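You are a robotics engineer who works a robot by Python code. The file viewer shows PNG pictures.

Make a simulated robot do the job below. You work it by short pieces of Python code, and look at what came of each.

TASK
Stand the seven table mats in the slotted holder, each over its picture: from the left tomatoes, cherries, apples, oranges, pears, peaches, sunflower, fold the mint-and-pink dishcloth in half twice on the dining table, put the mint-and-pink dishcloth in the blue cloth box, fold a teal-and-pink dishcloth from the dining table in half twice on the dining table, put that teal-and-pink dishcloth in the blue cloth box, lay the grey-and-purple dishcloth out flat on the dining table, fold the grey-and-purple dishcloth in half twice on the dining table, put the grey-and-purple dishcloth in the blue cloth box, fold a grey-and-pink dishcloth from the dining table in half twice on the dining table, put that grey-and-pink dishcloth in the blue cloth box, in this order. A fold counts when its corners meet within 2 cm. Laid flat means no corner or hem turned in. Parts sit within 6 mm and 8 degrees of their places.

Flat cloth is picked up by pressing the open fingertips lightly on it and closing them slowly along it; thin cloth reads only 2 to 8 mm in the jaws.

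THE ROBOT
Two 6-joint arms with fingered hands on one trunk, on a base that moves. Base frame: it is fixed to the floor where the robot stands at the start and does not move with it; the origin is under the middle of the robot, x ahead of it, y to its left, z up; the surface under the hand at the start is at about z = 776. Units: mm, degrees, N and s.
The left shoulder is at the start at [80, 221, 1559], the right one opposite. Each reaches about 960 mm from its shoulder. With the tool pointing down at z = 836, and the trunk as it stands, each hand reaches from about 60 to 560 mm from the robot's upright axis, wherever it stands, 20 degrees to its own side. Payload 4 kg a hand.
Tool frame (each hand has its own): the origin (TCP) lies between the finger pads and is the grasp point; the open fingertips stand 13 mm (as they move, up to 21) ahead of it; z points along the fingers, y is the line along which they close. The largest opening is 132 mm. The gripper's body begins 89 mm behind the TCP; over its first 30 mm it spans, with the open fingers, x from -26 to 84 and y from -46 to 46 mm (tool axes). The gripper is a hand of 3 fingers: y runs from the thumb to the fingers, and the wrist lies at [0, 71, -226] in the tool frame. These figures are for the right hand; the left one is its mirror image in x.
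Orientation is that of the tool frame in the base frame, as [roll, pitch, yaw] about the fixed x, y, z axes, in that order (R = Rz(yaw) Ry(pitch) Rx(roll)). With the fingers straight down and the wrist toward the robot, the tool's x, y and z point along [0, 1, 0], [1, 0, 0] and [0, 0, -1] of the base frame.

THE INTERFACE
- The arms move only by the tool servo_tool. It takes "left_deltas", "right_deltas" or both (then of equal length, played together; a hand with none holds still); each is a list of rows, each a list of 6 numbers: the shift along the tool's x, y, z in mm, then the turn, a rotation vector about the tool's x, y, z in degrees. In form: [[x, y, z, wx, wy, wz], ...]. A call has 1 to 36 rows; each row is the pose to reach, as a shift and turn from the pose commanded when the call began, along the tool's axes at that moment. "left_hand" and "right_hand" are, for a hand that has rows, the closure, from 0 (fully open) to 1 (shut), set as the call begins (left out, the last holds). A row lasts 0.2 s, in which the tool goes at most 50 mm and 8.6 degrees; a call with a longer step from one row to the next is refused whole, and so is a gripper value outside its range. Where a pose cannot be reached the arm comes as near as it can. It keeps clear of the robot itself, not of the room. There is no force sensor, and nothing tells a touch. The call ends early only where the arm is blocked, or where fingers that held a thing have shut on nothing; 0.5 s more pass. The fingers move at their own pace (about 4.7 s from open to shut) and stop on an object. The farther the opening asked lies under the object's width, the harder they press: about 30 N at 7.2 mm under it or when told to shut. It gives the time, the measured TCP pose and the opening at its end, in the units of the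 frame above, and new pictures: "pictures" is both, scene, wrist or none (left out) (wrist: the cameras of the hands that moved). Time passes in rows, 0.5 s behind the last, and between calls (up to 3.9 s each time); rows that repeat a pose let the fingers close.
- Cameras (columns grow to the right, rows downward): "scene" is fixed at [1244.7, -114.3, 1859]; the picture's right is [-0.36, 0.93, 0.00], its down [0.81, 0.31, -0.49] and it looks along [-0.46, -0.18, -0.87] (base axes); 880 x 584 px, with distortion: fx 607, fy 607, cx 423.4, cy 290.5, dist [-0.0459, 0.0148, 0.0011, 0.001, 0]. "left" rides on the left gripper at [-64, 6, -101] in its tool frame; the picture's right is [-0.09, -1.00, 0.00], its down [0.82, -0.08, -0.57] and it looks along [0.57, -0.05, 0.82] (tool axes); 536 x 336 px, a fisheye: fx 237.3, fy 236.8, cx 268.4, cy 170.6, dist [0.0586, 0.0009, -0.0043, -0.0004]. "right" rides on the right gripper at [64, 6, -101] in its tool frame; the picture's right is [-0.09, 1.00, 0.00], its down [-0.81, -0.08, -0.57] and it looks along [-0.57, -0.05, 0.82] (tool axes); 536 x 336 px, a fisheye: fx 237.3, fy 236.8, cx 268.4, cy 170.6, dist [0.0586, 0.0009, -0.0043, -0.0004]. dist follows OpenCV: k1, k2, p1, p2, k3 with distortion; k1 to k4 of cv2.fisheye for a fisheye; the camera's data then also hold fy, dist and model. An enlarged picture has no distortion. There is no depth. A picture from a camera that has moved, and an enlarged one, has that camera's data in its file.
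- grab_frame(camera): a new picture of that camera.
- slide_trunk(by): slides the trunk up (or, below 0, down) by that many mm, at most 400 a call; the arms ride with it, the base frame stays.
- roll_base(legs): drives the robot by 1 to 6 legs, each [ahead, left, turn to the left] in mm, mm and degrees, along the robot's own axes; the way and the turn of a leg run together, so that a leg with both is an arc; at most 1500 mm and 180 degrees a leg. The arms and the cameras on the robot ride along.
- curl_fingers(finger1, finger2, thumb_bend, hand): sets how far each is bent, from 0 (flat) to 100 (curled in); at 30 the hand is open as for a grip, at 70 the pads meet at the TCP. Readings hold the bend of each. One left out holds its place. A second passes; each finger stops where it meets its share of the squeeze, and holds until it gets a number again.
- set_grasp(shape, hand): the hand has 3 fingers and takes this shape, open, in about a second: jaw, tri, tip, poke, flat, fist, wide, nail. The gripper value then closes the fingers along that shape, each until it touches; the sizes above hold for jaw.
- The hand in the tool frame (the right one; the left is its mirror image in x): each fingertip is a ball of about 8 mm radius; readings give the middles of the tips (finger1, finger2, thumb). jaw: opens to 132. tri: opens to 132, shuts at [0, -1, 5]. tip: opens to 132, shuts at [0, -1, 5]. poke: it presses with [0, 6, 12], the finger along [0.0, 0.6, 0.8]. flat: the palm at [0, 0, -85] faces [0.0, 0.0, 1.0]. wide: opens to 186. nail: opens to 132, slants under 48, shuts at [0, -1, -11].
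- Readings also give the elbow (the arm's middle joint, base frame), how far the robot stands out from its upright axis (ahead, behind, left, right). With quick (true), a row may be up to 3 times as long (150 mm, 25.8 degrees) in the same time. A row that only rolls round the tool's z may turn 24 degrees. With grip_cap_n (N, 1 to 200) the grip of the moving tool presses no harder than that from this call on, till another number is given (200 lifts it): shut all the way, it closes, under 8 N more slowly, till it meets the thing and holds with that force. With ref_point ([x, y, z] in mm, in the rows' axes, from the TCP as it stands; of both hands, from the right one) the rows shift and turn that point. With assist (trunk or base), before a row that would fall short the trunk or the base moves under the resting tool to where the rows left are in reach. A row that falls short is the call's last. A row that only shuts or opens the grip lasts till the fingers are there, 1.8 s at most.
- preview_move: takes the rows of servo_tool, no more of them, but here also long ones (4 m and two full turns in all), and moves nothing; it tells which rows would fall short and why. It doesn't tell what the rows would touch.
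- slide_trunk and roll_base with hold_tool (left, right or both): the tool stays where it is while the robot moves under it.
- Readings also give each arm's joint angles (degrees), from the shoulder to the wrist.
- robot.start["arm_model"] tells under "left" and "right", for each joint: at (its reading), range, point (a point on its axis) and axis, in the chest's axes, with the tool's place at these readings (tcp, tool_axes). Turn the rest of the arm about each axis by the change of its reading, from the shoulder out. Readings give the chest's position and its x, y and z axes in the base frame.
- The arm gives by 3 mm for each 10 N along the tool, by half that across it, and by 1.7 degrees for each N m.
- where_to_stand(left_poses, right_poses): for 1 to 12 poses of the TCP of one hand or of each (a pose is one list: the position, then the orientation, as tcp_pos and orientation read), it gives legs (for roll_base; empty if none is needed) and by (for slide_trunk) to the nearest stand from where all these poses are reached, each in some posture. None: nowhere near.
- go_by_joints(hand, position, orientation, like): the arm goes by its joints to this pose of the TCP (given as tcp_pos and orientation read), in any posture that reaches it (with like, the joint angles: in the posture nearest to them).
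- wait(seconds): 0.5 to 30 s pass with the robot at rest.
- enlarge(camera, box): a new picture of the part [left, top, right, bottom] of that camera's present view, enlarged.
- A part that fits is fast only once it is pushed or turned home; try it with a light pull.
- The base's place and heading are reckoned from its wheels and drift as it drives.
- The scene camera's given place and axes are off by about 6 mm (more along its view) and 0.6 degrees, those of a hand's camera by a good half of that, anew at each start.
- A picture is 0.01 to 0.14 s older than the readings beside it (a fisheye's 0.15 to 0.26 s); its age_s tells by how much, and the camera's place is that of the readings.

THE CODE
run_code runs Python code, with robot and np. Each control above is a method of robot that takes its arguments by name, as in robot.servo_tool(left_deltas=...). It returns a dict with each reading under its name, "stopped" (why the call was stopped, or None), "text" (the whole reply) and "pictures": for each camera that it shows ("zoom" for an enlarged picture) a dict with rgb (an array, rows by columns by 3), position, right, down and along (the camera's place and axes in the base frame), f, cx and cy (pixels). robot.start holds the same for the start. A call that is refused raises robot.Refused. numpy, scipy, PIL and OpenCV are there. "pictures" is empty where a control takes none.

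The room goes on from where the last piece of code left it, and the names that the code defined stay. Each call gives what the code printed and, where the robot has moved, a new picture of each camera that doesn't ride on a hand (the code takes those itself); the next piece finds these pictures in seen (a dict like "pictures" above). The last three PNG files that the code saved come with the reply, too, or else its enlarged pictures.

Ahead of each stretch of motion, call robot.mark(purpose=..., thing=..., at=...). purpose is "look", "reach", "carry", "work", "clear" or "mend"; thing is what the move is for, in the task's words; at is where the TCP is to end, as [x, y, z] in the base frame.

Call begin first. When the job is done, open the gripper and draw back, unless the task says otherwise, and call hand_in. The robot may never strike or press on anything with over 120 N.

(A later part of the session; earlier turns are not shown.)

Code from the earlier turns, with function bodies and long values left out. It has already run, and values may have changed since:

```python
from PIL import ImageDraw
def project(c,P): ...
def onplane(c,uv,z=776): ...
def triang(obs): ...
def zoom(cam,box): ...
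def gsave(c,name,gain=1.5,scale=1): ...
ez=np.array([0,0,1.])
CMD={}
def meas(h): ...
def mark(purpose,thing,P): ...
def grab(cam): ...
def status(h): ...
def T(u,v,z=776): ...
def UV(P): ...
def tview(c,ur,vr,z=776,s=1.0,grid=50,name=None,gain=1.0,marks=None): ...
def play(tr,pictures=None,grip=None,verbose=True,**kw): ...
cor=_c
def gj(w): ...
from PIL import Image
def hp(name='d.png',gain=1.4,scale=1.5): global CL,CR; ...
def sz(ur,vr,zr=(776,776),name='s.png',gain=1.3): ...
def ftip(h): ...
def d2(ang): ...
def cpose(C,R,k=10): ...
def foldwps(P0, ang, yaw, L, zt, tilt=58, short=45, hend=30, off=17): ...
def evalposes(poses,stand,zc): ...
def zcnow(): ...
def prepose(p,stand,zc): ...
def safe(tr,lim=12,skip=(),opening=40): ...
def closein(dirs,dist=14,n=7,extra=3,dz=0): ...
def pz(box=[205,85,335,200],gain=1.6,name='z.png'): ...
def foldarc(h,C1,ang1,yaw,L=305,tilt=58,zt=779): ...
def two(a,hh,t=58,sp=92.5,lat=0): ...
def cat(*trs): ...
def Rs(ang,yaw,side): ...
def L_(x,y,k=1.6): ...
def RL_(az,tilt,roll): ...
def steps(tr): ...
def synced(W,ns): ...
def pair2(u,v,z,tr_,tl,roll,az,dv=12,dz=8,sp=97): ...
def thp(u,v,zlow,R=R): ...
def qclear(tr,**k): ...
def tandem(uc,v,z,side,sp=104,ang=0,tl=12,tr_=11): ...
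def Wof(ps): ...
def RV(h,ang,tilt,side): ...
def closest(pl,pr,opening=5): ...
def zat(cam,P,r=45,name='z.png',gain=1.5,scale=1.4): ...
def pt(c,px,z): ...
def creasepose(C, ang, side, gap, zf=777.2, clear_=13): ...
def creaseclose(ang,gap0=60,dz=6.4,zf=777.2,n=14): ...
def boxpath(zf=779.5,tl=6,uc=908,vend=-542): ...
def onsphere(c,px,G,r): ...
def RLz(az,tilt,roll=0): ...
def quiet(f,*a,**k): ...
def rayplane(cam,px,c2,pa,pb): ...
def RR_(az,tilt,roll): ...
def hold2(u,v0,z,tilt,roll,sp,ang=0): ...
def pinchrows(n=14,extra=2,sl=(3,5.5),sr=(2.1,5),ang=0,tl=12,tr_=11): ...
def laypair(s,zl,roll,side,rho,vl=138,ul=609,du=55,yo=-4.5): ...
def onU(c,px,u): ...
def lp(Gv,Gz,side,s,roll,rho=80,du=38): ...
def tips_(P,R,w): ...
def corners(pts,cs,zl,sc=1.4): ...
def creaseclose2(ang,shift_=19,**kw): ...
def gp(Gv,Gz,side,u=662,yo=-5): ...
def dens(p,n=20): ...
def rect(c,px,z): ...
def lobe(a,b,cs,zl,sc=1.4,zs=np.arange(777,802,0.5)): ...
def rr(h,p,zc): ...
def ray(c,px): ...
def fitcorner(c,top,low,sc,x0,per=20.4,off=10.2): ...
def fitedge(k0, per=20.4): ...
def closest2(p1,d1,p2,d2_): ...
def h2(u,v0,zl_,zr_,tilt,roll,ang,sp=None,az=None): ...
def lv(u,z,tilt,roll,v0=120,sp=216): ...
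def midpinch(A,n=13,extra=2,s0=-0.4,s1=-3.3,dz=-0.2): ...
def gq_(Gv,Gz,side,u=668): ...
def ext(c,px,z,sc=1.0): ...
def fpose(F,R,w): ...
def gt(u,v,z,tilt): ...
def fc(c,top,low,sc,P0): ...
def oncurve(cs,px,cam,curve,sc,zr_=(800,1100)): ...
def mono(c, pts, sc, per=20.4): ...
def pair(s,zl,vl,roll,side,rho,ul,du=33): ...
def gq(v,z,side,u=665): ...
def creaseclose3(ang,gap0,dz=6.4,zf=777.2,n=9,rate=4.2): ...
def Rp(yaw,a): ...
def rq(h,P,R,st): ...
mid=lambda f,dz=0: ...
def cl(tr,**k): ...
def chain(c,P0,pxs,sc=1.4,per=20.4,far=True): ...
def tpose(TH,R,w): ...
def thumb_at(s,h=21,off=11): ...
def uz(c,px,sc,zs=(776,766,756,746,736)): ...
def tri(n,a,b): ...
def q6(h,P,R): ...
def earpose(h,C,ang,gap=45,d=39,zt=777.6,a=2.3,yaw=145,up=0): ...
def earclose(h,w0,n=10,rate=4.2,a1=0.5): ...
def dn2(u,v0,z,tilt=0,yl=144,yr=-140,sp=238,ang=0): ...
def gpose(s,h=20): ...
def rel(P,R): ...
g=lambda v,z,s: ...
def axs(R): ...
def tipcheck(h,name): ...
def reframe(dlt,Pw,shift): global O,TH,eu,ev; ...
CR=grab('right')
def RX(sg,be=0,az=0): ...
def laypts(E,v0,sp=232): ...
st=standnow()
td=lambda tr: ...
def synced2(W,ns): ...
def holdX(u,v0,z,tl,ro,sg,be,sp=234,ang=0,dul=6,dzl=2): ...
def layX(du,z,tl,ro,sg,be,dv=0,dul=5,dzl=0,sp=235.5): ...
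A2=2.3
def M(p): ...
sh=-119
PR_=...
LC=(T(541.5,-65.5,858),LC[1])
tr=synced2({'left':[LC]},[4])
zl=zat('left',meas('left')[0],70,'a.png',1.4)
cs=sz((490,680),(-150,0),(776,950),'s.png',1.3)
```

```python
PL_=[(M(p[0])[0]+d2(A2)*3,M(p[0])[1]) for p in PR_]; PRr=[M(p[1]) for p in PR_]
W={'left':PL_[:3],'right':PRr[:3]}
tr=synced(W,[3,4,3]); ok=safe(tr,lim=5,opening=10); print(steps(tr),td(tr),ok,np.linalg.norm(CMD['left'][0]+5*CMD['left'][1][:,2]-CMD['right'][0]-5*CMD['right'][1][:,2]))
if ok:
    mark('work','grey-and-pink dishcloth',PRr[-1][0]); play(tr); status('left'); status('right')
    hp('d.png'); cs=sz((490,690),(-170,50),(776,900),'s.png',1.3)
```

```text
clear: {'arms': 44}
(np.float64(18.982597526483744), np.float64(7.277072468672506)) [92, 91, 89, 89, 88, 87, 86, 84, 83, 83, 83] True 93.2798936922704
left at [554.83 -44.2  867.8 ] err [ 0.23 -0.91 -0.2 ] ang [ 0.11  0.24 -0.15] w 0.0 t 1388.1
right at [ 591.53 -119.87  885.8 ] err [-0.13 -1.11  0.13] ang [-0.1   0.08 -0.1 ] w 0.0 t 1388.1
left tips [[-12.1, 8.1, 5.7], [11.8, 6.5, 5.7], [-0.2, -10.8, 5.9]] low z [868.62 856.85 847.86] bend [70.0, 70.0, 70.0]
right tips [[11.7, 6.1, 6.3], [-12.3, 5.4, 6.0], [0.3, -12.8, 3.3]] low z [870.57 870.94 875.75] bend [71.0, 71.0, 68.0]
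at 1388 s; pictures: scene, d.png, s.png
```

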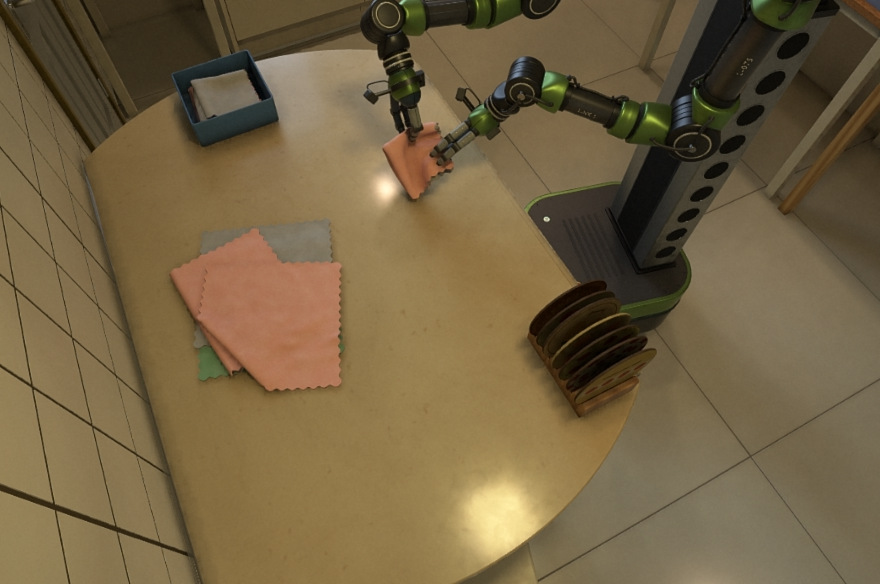

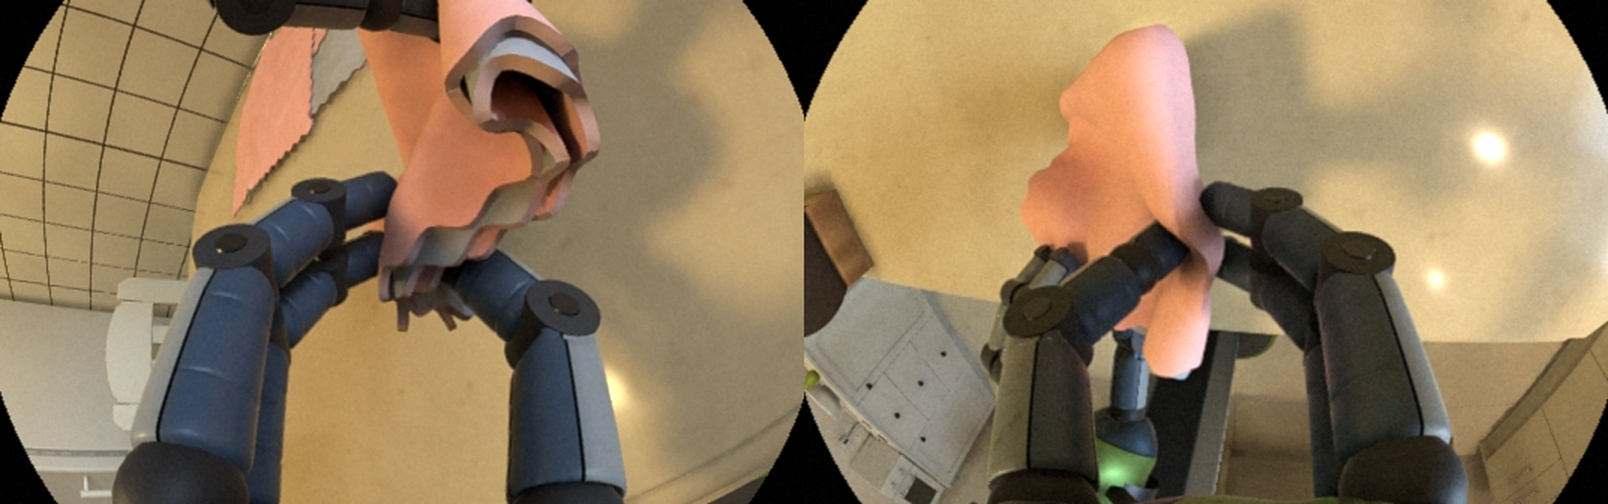

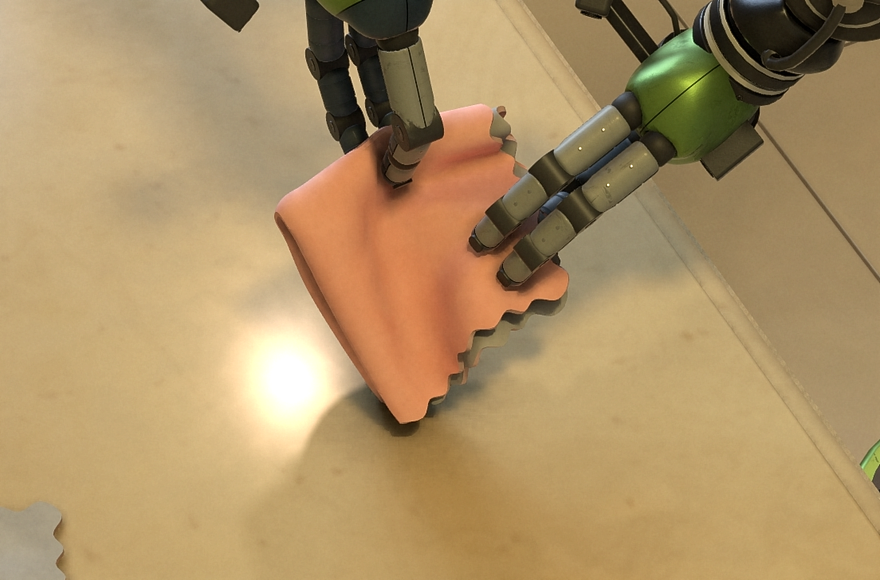

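```python
W={'left':PL_[3:],'right':PRr[3:]}
tr=synced(W,[2,2]); ok=safe(tr,lim=5,opening=10); print(steps(tr),td(tr),ok)
if ok:
    play(tr); status('left'); status('right')
    hp('d.png'); cs=sz((490,690),(-210,10),(776,850),'s.png',1.3)
```

```text
clear: {'table left': 10, 'table right': 45, 'arms': 31}
(np.float64(32.44608725872852), np.float64(2.7901234567901287)) [82, 81, 81, 80] True
left at [536.94 -91.37 812.9 ] err [ 0.48 -1.32 -0.1 ] ang [0.01 0.05 0.14] w 0.0 t 1390.0
right at [ 572.99 -165.18  807.8 ] err [-0.47 -1.43 -0.06] ang [-0.1   0.08 -0.1 ] w 0.0 t 1390.0
left tips [[-12.1, 8.1, 5.7], [11.8, 6.5, 5.7], [-0.2, -10.8, 5.9]] low z [813.08 803.26 792.48] bend [70.0, 70.0, 70.0]
right tips [[11.7, 6.1, 6.3], [-12.3, 5.4, 6.0], [0.3, -12.8, 3.3]] low z [792.57 792.94 797.75] bend [71.0, 71.0, 68.0]
at 1390 s; pictures: scene, d.png, s.png
```

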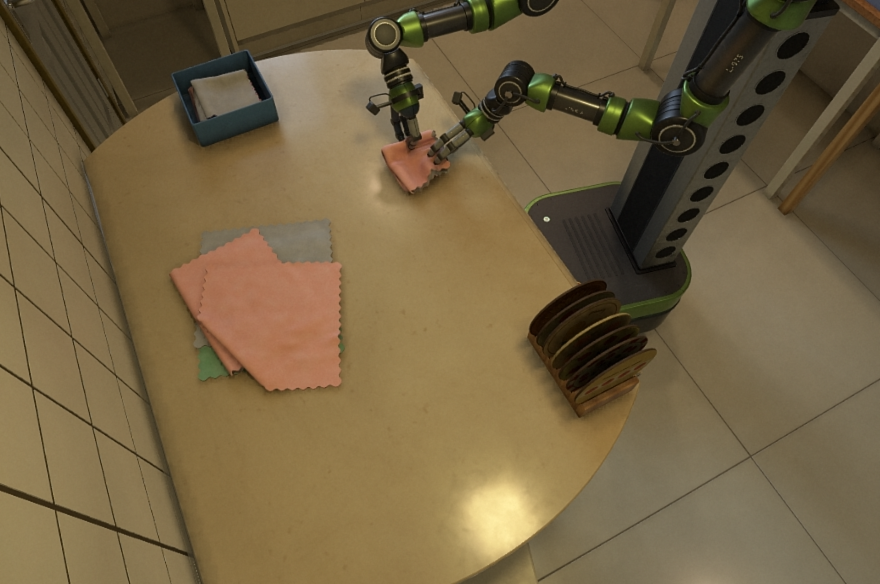

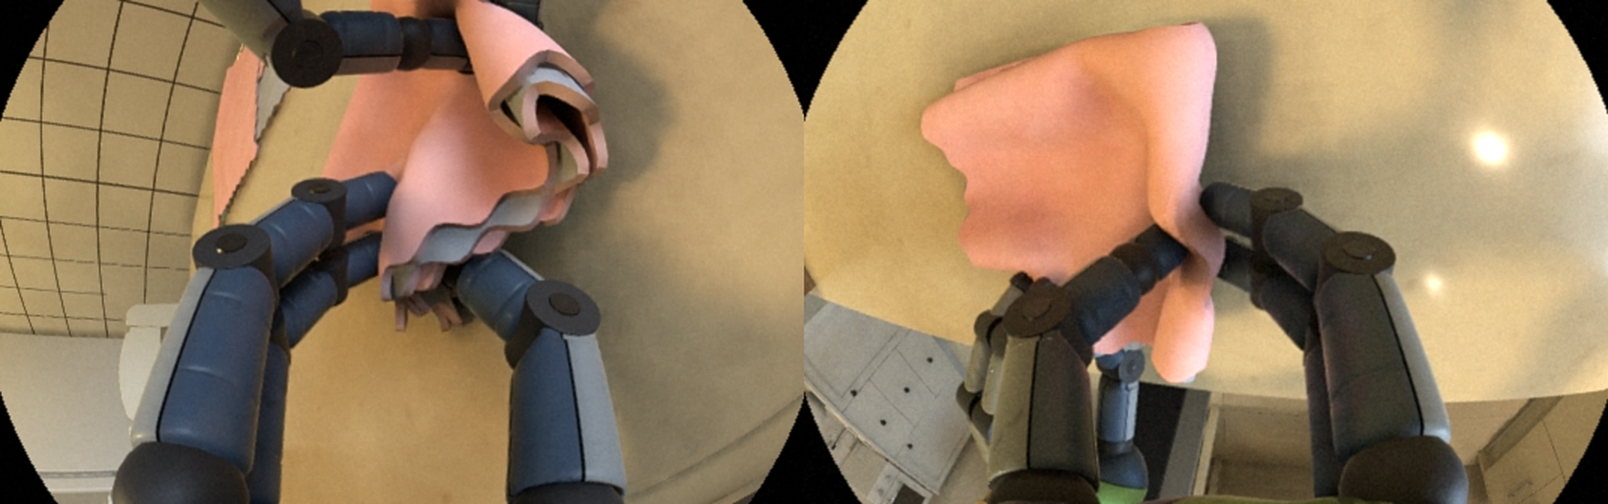

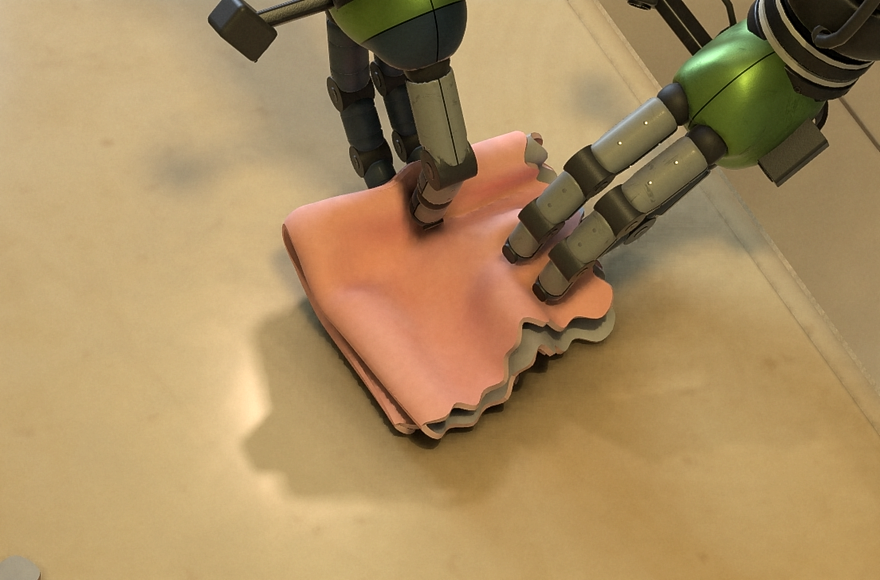

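```python
g=lambda v,z,s:M(gp(v,z,s,u=665+sh,yo=-3.7))
tr=synced({'right':[g(50,802,24)]},[3]); print(safe(tr,lim=3,opening=10)); play(tr,verbose=False)
tr=synced({'right':[g(54,812,22),g(54,822,16),g(46,856,8)]},[5,2,3]); print(safe(tr,lim=3,opening=34))
mark('clear','grey-and-pink dishcloth',g(46,856,8)[0])
play(tr,grip={'right':gj(34)}); status('right')
hp('d.png'); cs=sz((490,690),(-210,10),(776,850),'s.png',1.3)
```

```text
clear: {'table left': 10, 'table right': 30, 'arms': 36}
True
clear: {'table left': 8, 'table right': 28, 'arms': 39}
True
right at [ 573.33 -178.07  860.1 ] err [-0.65 -1.08 -0.34] ang [-0.    0.12  0.1 ] w 34.6 t 1394.8
right tips [[12.0, 25.1, 5.2], [-11.7, 24.8, 4.7], [-0.4, -26.4, 4.1]] low z [843.48 843.97 850.71] bend [59.0, 59.0, 60.0]
at 1395 s; pictures: scene, d.png, s.png
```

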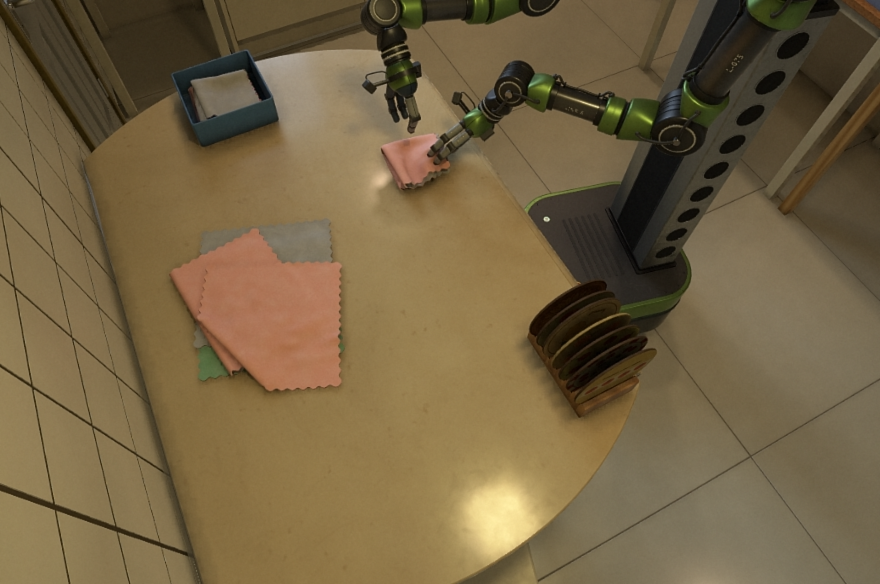

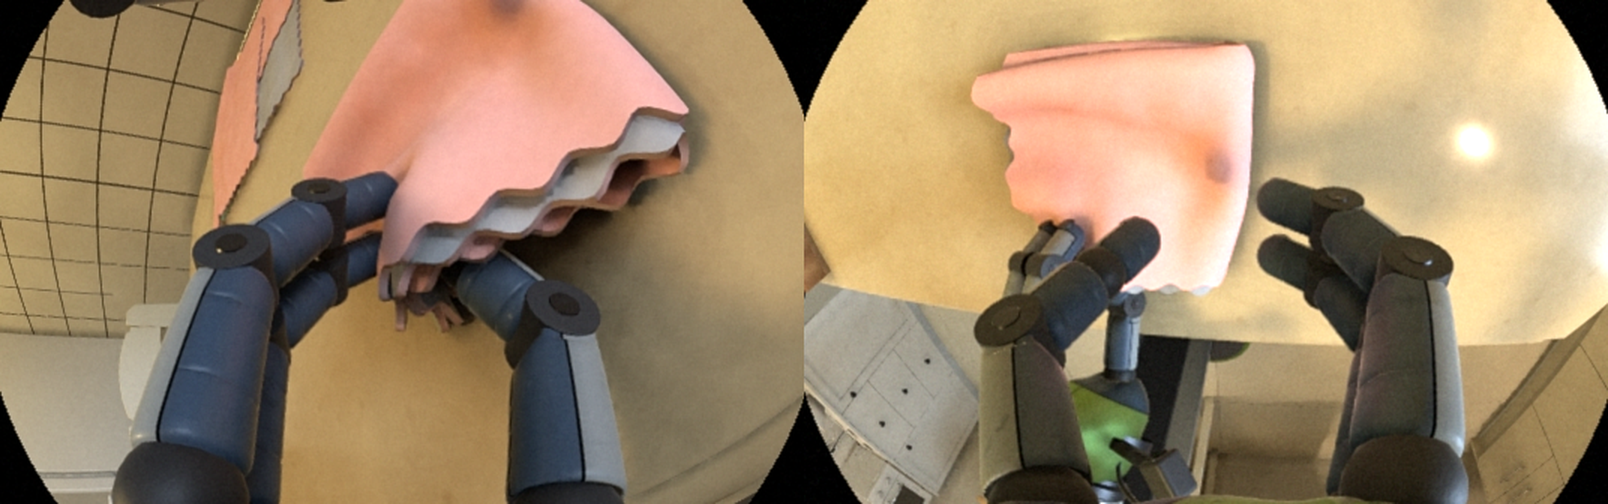

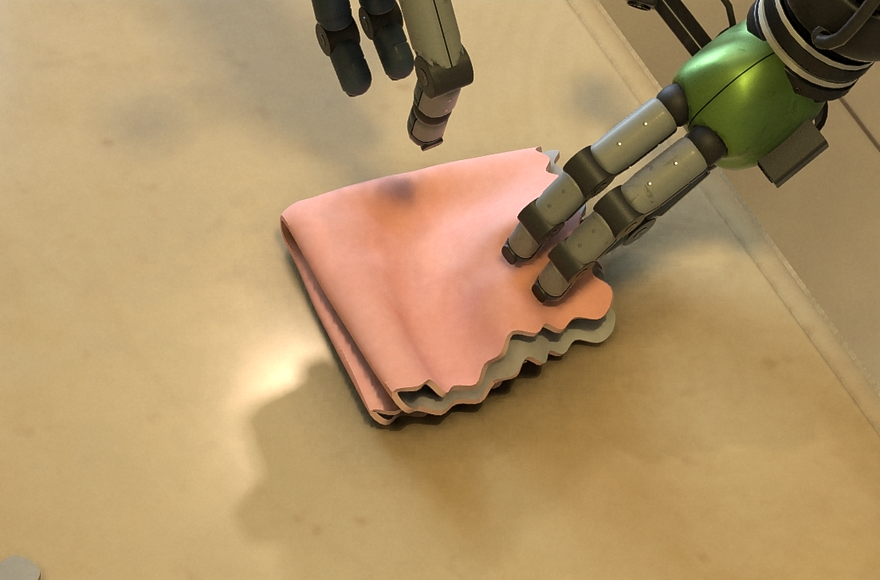

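```python
PL,RL0=CMD['left']; f=d2(A2)
rows=[(PL+ez*(0.5*(i+1)),RL0) for i in range(4)]+[(PL-f*d+ez*z,RL0) for d,z in [(8,3),(18,4),(28,5),(38,6),(50,7)]]+[(M((T(445,145,824),RL0))[0],RL0),(M((T(433,165,838),RL0))[0],RL0)]
tr={'left':rows}; print(steps(tr),safe(tr,lim=2,opening=24))
mark('clear','grey-and-pink dishcloth',rows[-1][0])
play(tr,grip={'left':gj(24)}); status('left')
```

```text
clear: {'table left': 10, 'arms': 53}
(np.float64(27.202941017470863), 0) True
left at [456.87 -58.76 838.2 ] err [ 0.75 -0.51  0.2 ] ang [0.01 0.1  0.23] w 25.2 t 1398.3
left tips [[-12.2, 19.6, 4.6], [12.2, 19.8, 5.0], [-0.1, -21.3, 4.2]] low z [848.2  839.51 810.05] bend [62.0, 63.0, 63.0]
at 1398 s; pictures: scene
```

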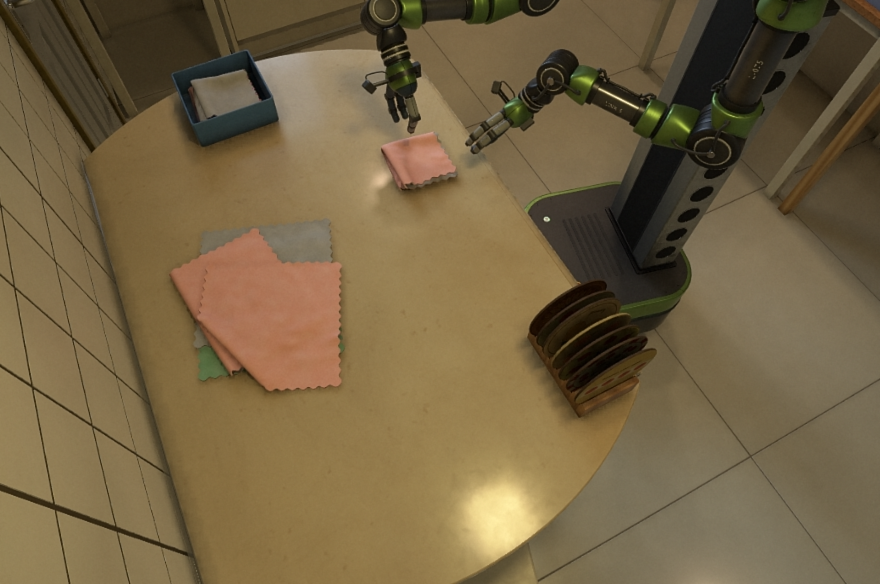

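```python
hp('d.png'); cs=sz((490,670),(-210,-20),(776,810),'s.png',1.3)
zl=zat('left',T(525,-60,785),50,'a.png',1.3)
```

```text
at 1398 s; pictures: d.png, s.png, a.png
```

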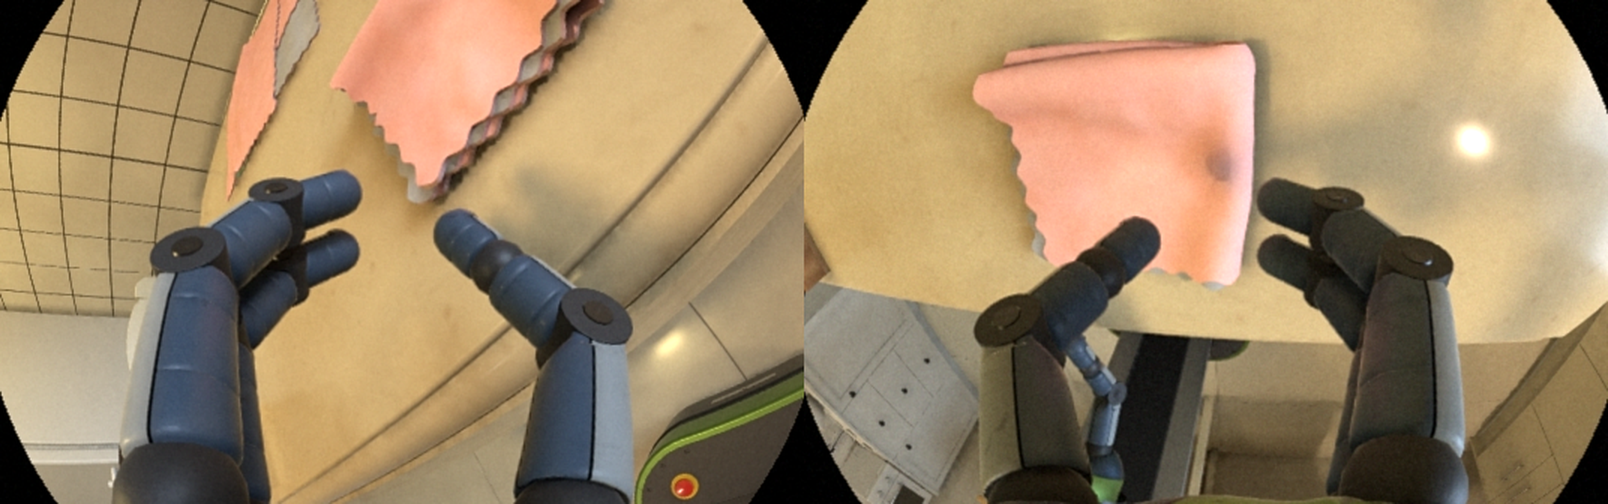

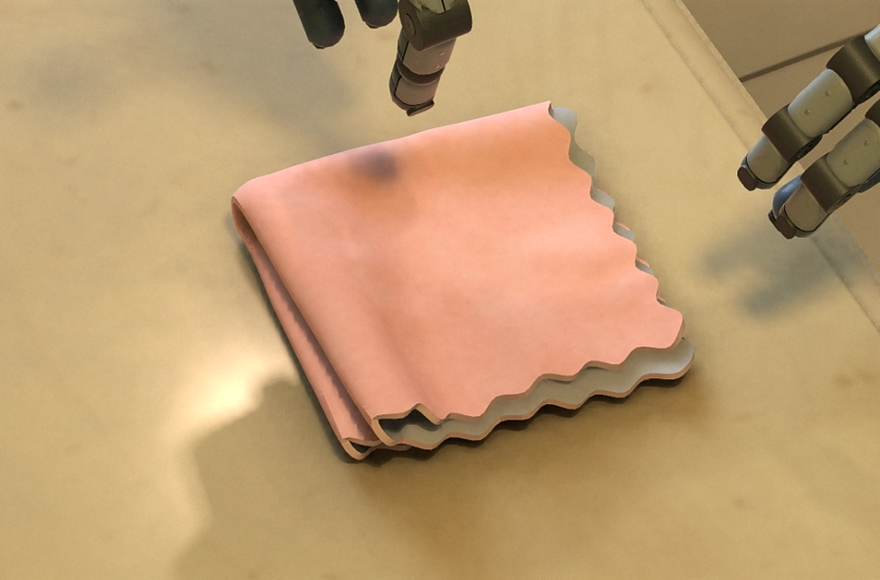

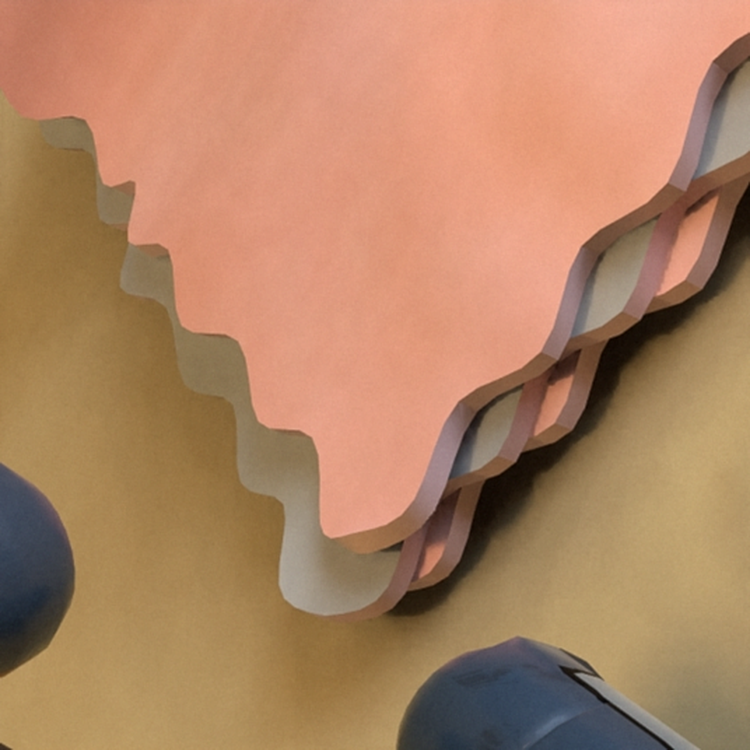

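```python
c2=sz((505,560),(-80,-35),(776,795),'s.png',1.8)
z=zoom('left',[255,85,325,155]); gsave(z,'a.png',2.2,1.4); zl=cor(z,'left')
z=zoom('left',[290,0,420,130]); gsave(z,'b.png',2.0,1.4); zl2=cor(z,'left'); print(UV(zl['position']))
```

```text
[ 384.36 -117.31  910.94]
at 1398 s; pictures: s.png, a.png, b.png
```

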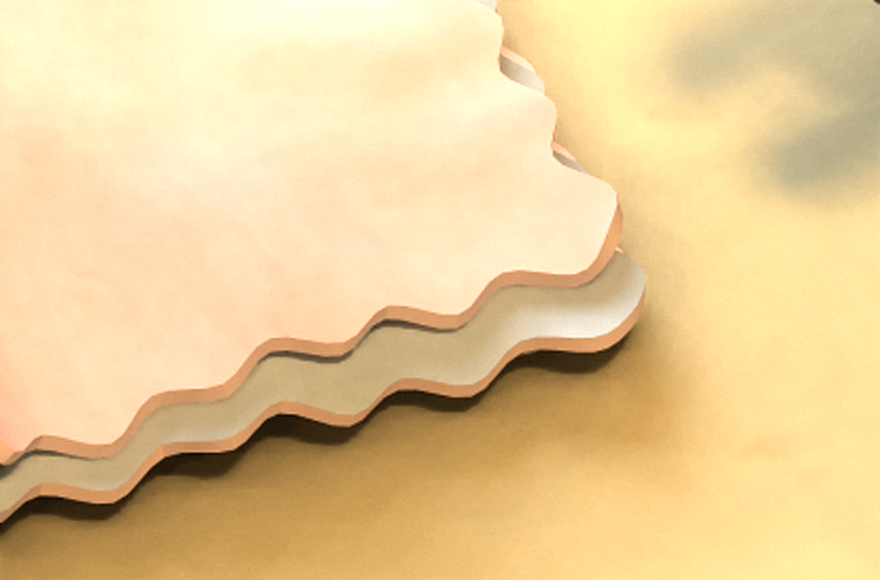

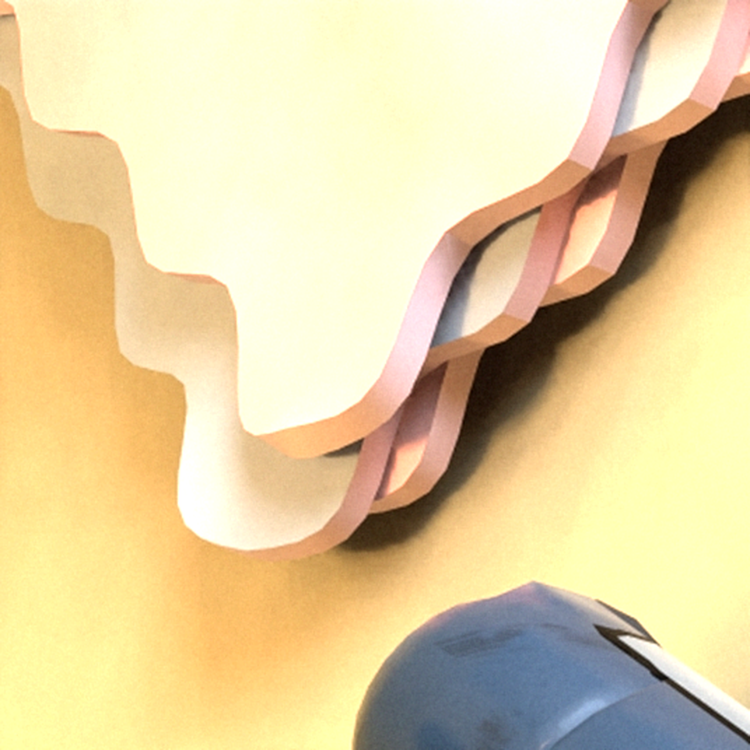

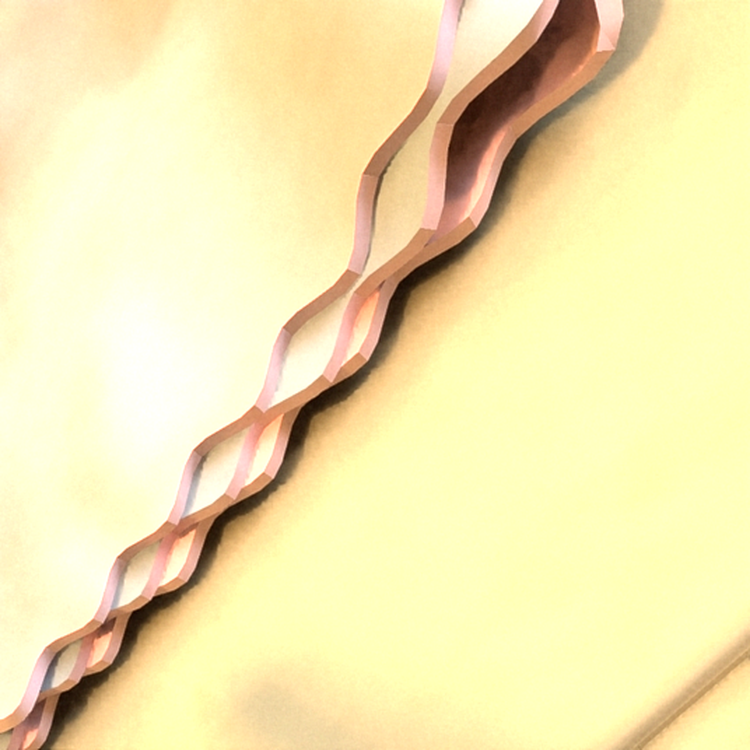

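```python
for n,a,b in [('L1 near crest',(372,400),(616,196)),('L1 side crest',(245,428),(583,272)),('L2 near crest',(338,515),(644,275)),('L2 side crest',(182,510),(603,338)),('L2 2nd side crest',(120,352),(470,385)),('L1 2nd side',(146,262),(455,317))]:
    P,res=triang([(zl,np.array(a)/1.4),(c2,np.array(b,float))]); print(n,UV(P).round(1),np.round(res,1))
for n,a,z in [('L3 lobe',(415,470),782),('L3 2nd',(592,265),782),('L2 2nd',(508,312),785),('L1 2nd',(570,158),788),('L2 lobe',(338,515),785),('L1 lobe',(372,400),788)]:
    print(n,UV(np.ravel(onplane(zl,np.array(a)/1.4,z))).round(1))
tview(CR,(490,670),(-220,-20),z=786,s=4,grid=20,name='t.png',gain=1.2);
```

```text
L1 near crest [502.4 -59.2 791.8] [0.2 0.2]
L1 side crest [513.5 -48.6 790.6] [0.1 0.1]
L2 near crest [503.7 -48.  786. ] [0.7 0.7]
L2 side crest [516.3 -37.8 788.4] [0.5 0.5]
L2 2nd side crest [537.4 -39.8 785.8] [0.2 0.2]
L1 2nd side [535.2 -49.5 790.3] [0.2 0.2]
L3 lobe [504.2 -53.9 782. ]
L3 2nd [501.9 -74.6 782. ]
L2 2nd [503.1 -68.7 785. ]
L1 2nd [504.  -80.3 788. ]
L2 lobe [505.2 -47.8 785. ]
L1 lobe [506.4 -57.4 788. ]
at 1398 s; pictures: t.png
```

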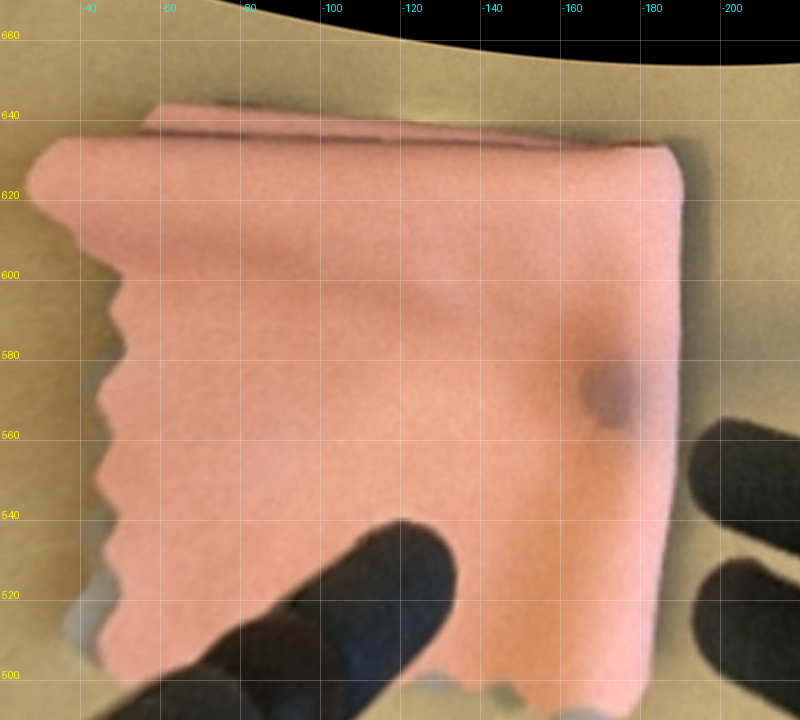

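```python
Lv=(T(408,-15,828),RL_(0,96,88))
tr=synced({'left':[Lv]},[6]); ok=safe(tr,lim=8,opening=25); print(ok,rq('left',UV(Lv[0]),Lv[1],st),tips_(*Lv,25),UV(Lv[0]+Lv[1]@np.array([-64,6,-101])),UV(Lv[0]+Lv[1]@np.array([0,-58,-35])))
if ok:
    mark('clear','grey-and-pink dishcloth',Lv[0]); play(tr)
    zl=zat('left',T(508,-65,782),26,'a.png',2.0); zl2=zat('left',T(508,-110,782),70,'b.png',1.6)
```

```text
clear: {'table left': 25}
True [-60, -16, 91, -59, -66, 95] [array([410.9,  -2.3, 848.5]), array([410.8, -26.3, 849.3]), array([414.2, -15.8, 807. ])] [306.69 -78.75 825.63] [379.25 -17.02 766.69]
left at [408.79 -15.45 828.2 ] err [ 0.79 -0.45  0.2 ] ang [-0.19 -0.2  -0.13] w 25.2 t 1400.2
at 1400 s; pictures: scene, a.png, b.png
```

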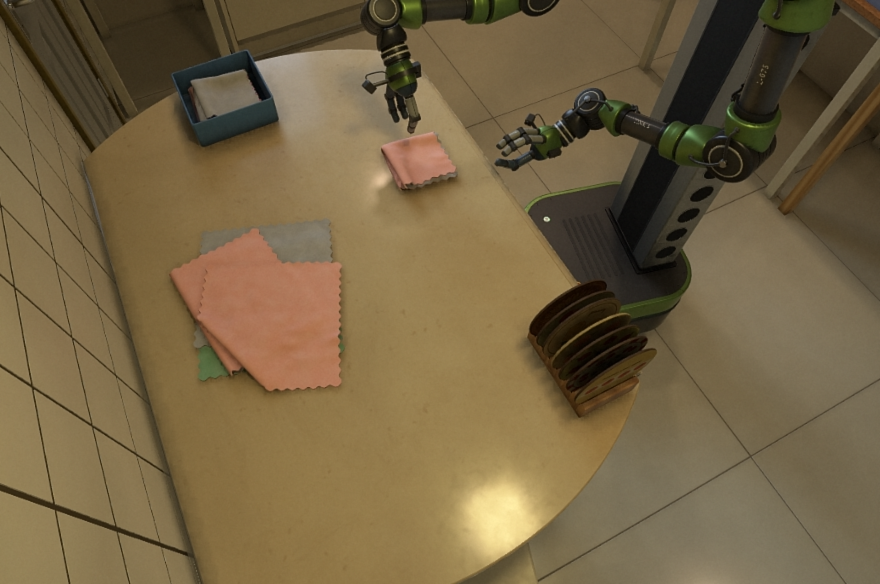

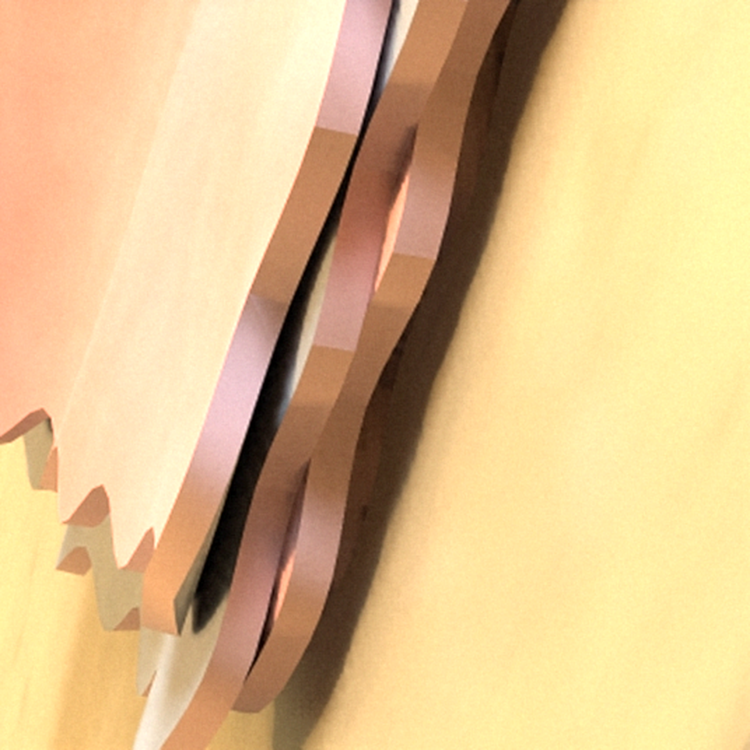

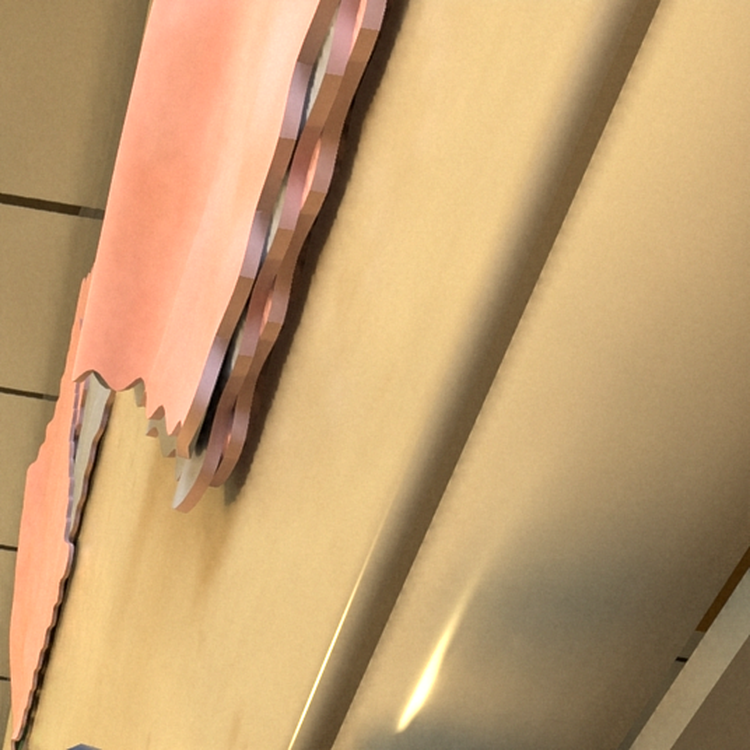

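```python
c=grab('left'); x,y=project(c,T(508,-62,778))[0]; box=[x-30,y-30,x+30,y+30]
acc=[zoom('left',box) for i in range(4)]; zl=cor(acc[0],'left')
im=np.mean([a['rgb'].astype(float) for a in acc],0); g=np.clip((im/110)**0.8*255,0,255).astype(np.uint8)
I=Image.fromarray(g).resize((1072,1072),Image.LANCZOS); d=ImageDraw.Draw(I)
for v in range(-90,-39,10):
    p=project(zl,T(509,v,776))[0]*2; d.line([(p[0]+30,p[1]),(p[0]+70,p[1])],fill=(0,0,255)); d.text((p[0]+75,p[1]-5),str(v),fill=(0,0,0))
I.save('a.png')
```

```text
at 1400 s; pictures: a.png
```

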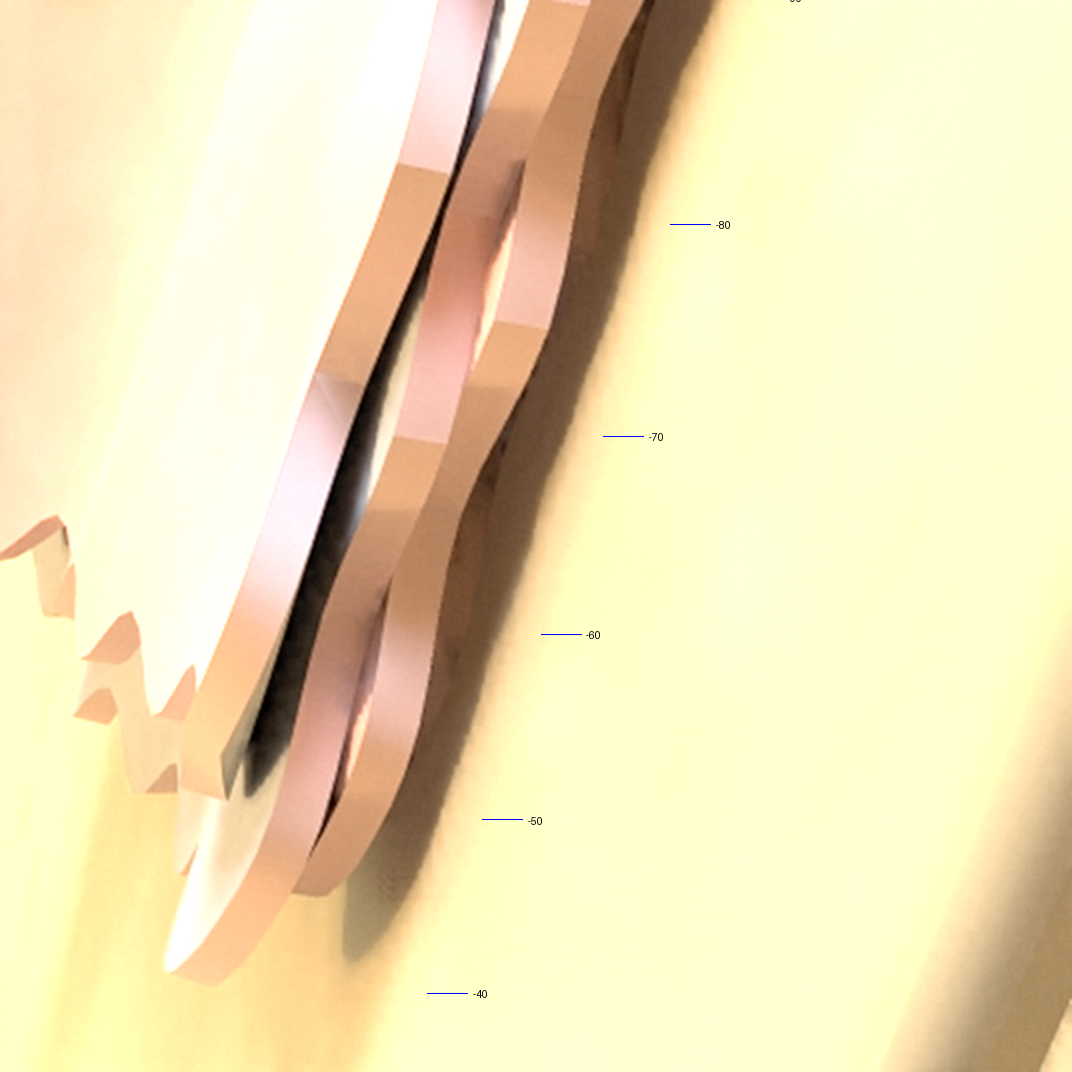

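```python
A3=-2; pc=creasepose((568,-189),A3,8.0,48,clear_=14); print(UV(pc[0]),tips_(*pc,31),rq('right',UV(pc[0]),pc[1],st))
LT=(T(405,95,905),RL_(-10,75,60))
W={'right':[(pc[0]+ez*28,pc[1]),(pc[0]+ez*6,pc[1]),pc],'left':[(T(406,40,868),RL_(-5,86,74)),(T(405,80,895),RL_(-9,78,64)),LT]}
tr=synced(W,[3,2,2]); ok=safe(tr,lim=8,opening=31); print(ok)
if ok:
    mark('reach','grey-and-pink dishcloth',pc[0]); play(tr,grip={'right':gj(31)}); status('right')
    hp('d.png'); cs=sz((490,670),(-230,-20),(776,830),'s.png',1.3)
```

```text
[ 568.3  -180.43  793.42] [array([ 579.5, -203.4,  785.2]), array([ 555.5, -202.6,  785.2]), array([ 569.2, -155.6,  792.9])] [-5, 31, 54, 48, -91, 83]
clear: {'col left': 57, 'table right': 32}
True
right at [ 568.22 -180.96  794.2 ] err [-0.08 -0.53  0.78] ang [ 0.2  -0.1   0.03] w 29.3 t 1402.6
left at [406.11  94.83 905.  ] err [ 1.11 -0.17  0.  ] ang [-0.03  0.   -0.23] w 25.2 t 1402.6
right tips [[11.8, 22.3, 4.8], [-12.2, 22.9, 5.1], [-0.2, -23.8, 4.6]] low z [778.25 777.91 784.04] bend [61.0, 61.0, 61.0]
at 1403 s; pictures: scene, d.png, s.png
```

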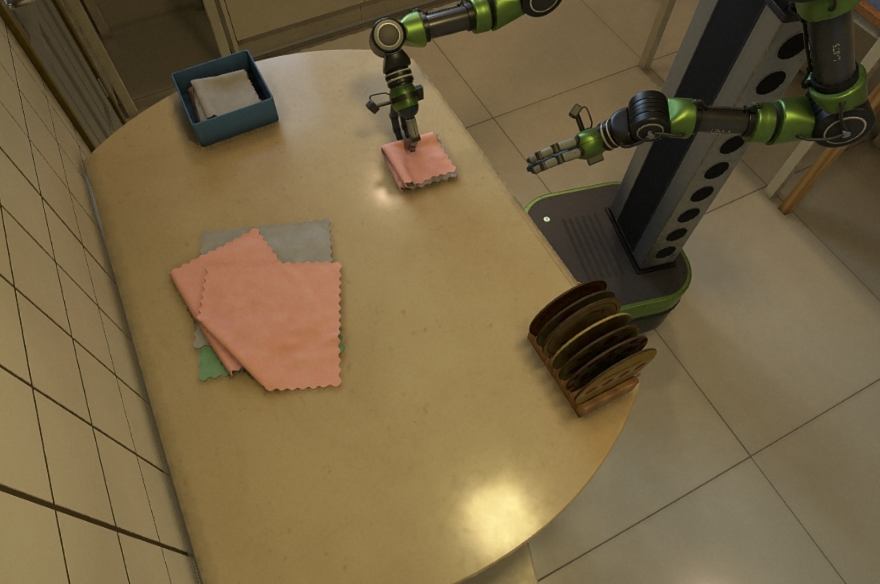

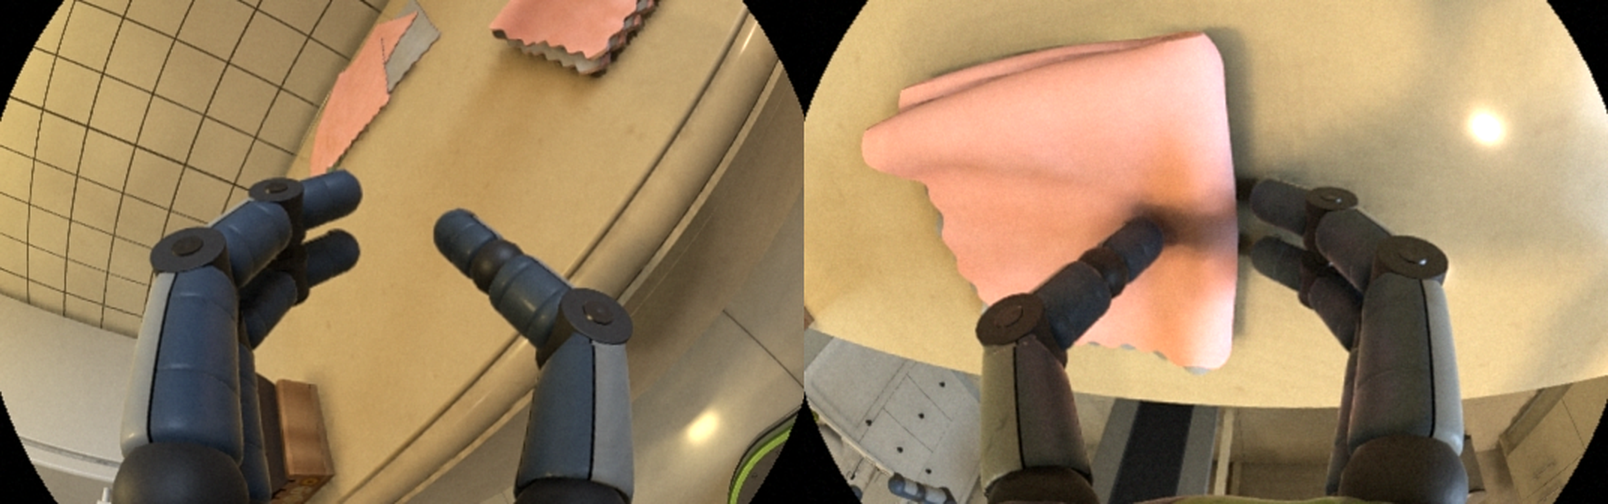

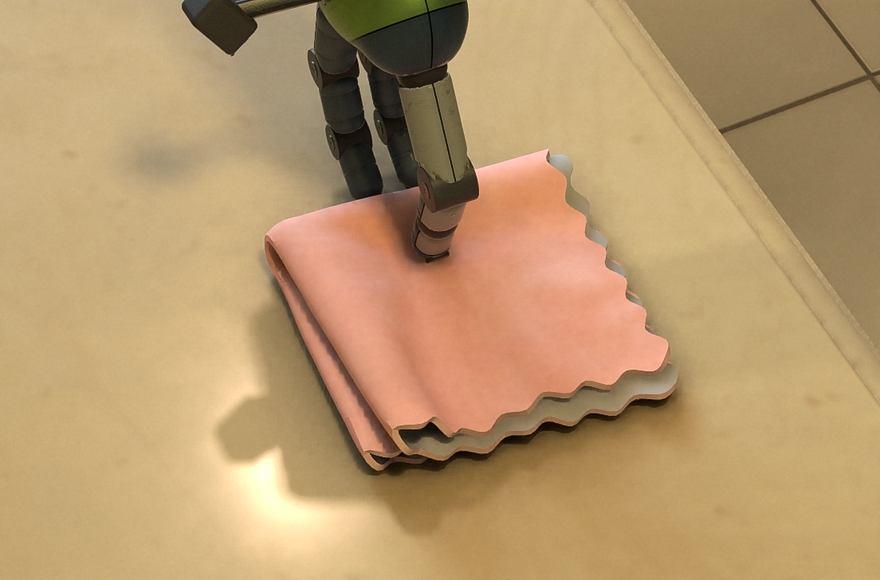

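```python
play(creaseclose3(A3,48,n=9),grip={'right':1},grip_cap_n=7); status('right')
hp('d.png'); cs=sz((490,670),(-230,-20),(776,830),'s.png',1.3)
```

```text
right at [ 568.64 -168.74  793.7 ] err [-0.09 -0.8   0.78] ang [0.04 0.01 0.02] w 0.5 t 1404.7
right tips [[11.9, 4.2, 4.7], [-12.5, 3.4, 6.2], [-0.8, -16.4, 4.4]] low z [780.01 778.8  785.05] bend [71.0, 71.0, 67.0]
at 1405 s; pictures: scene, d.png, s.png
```

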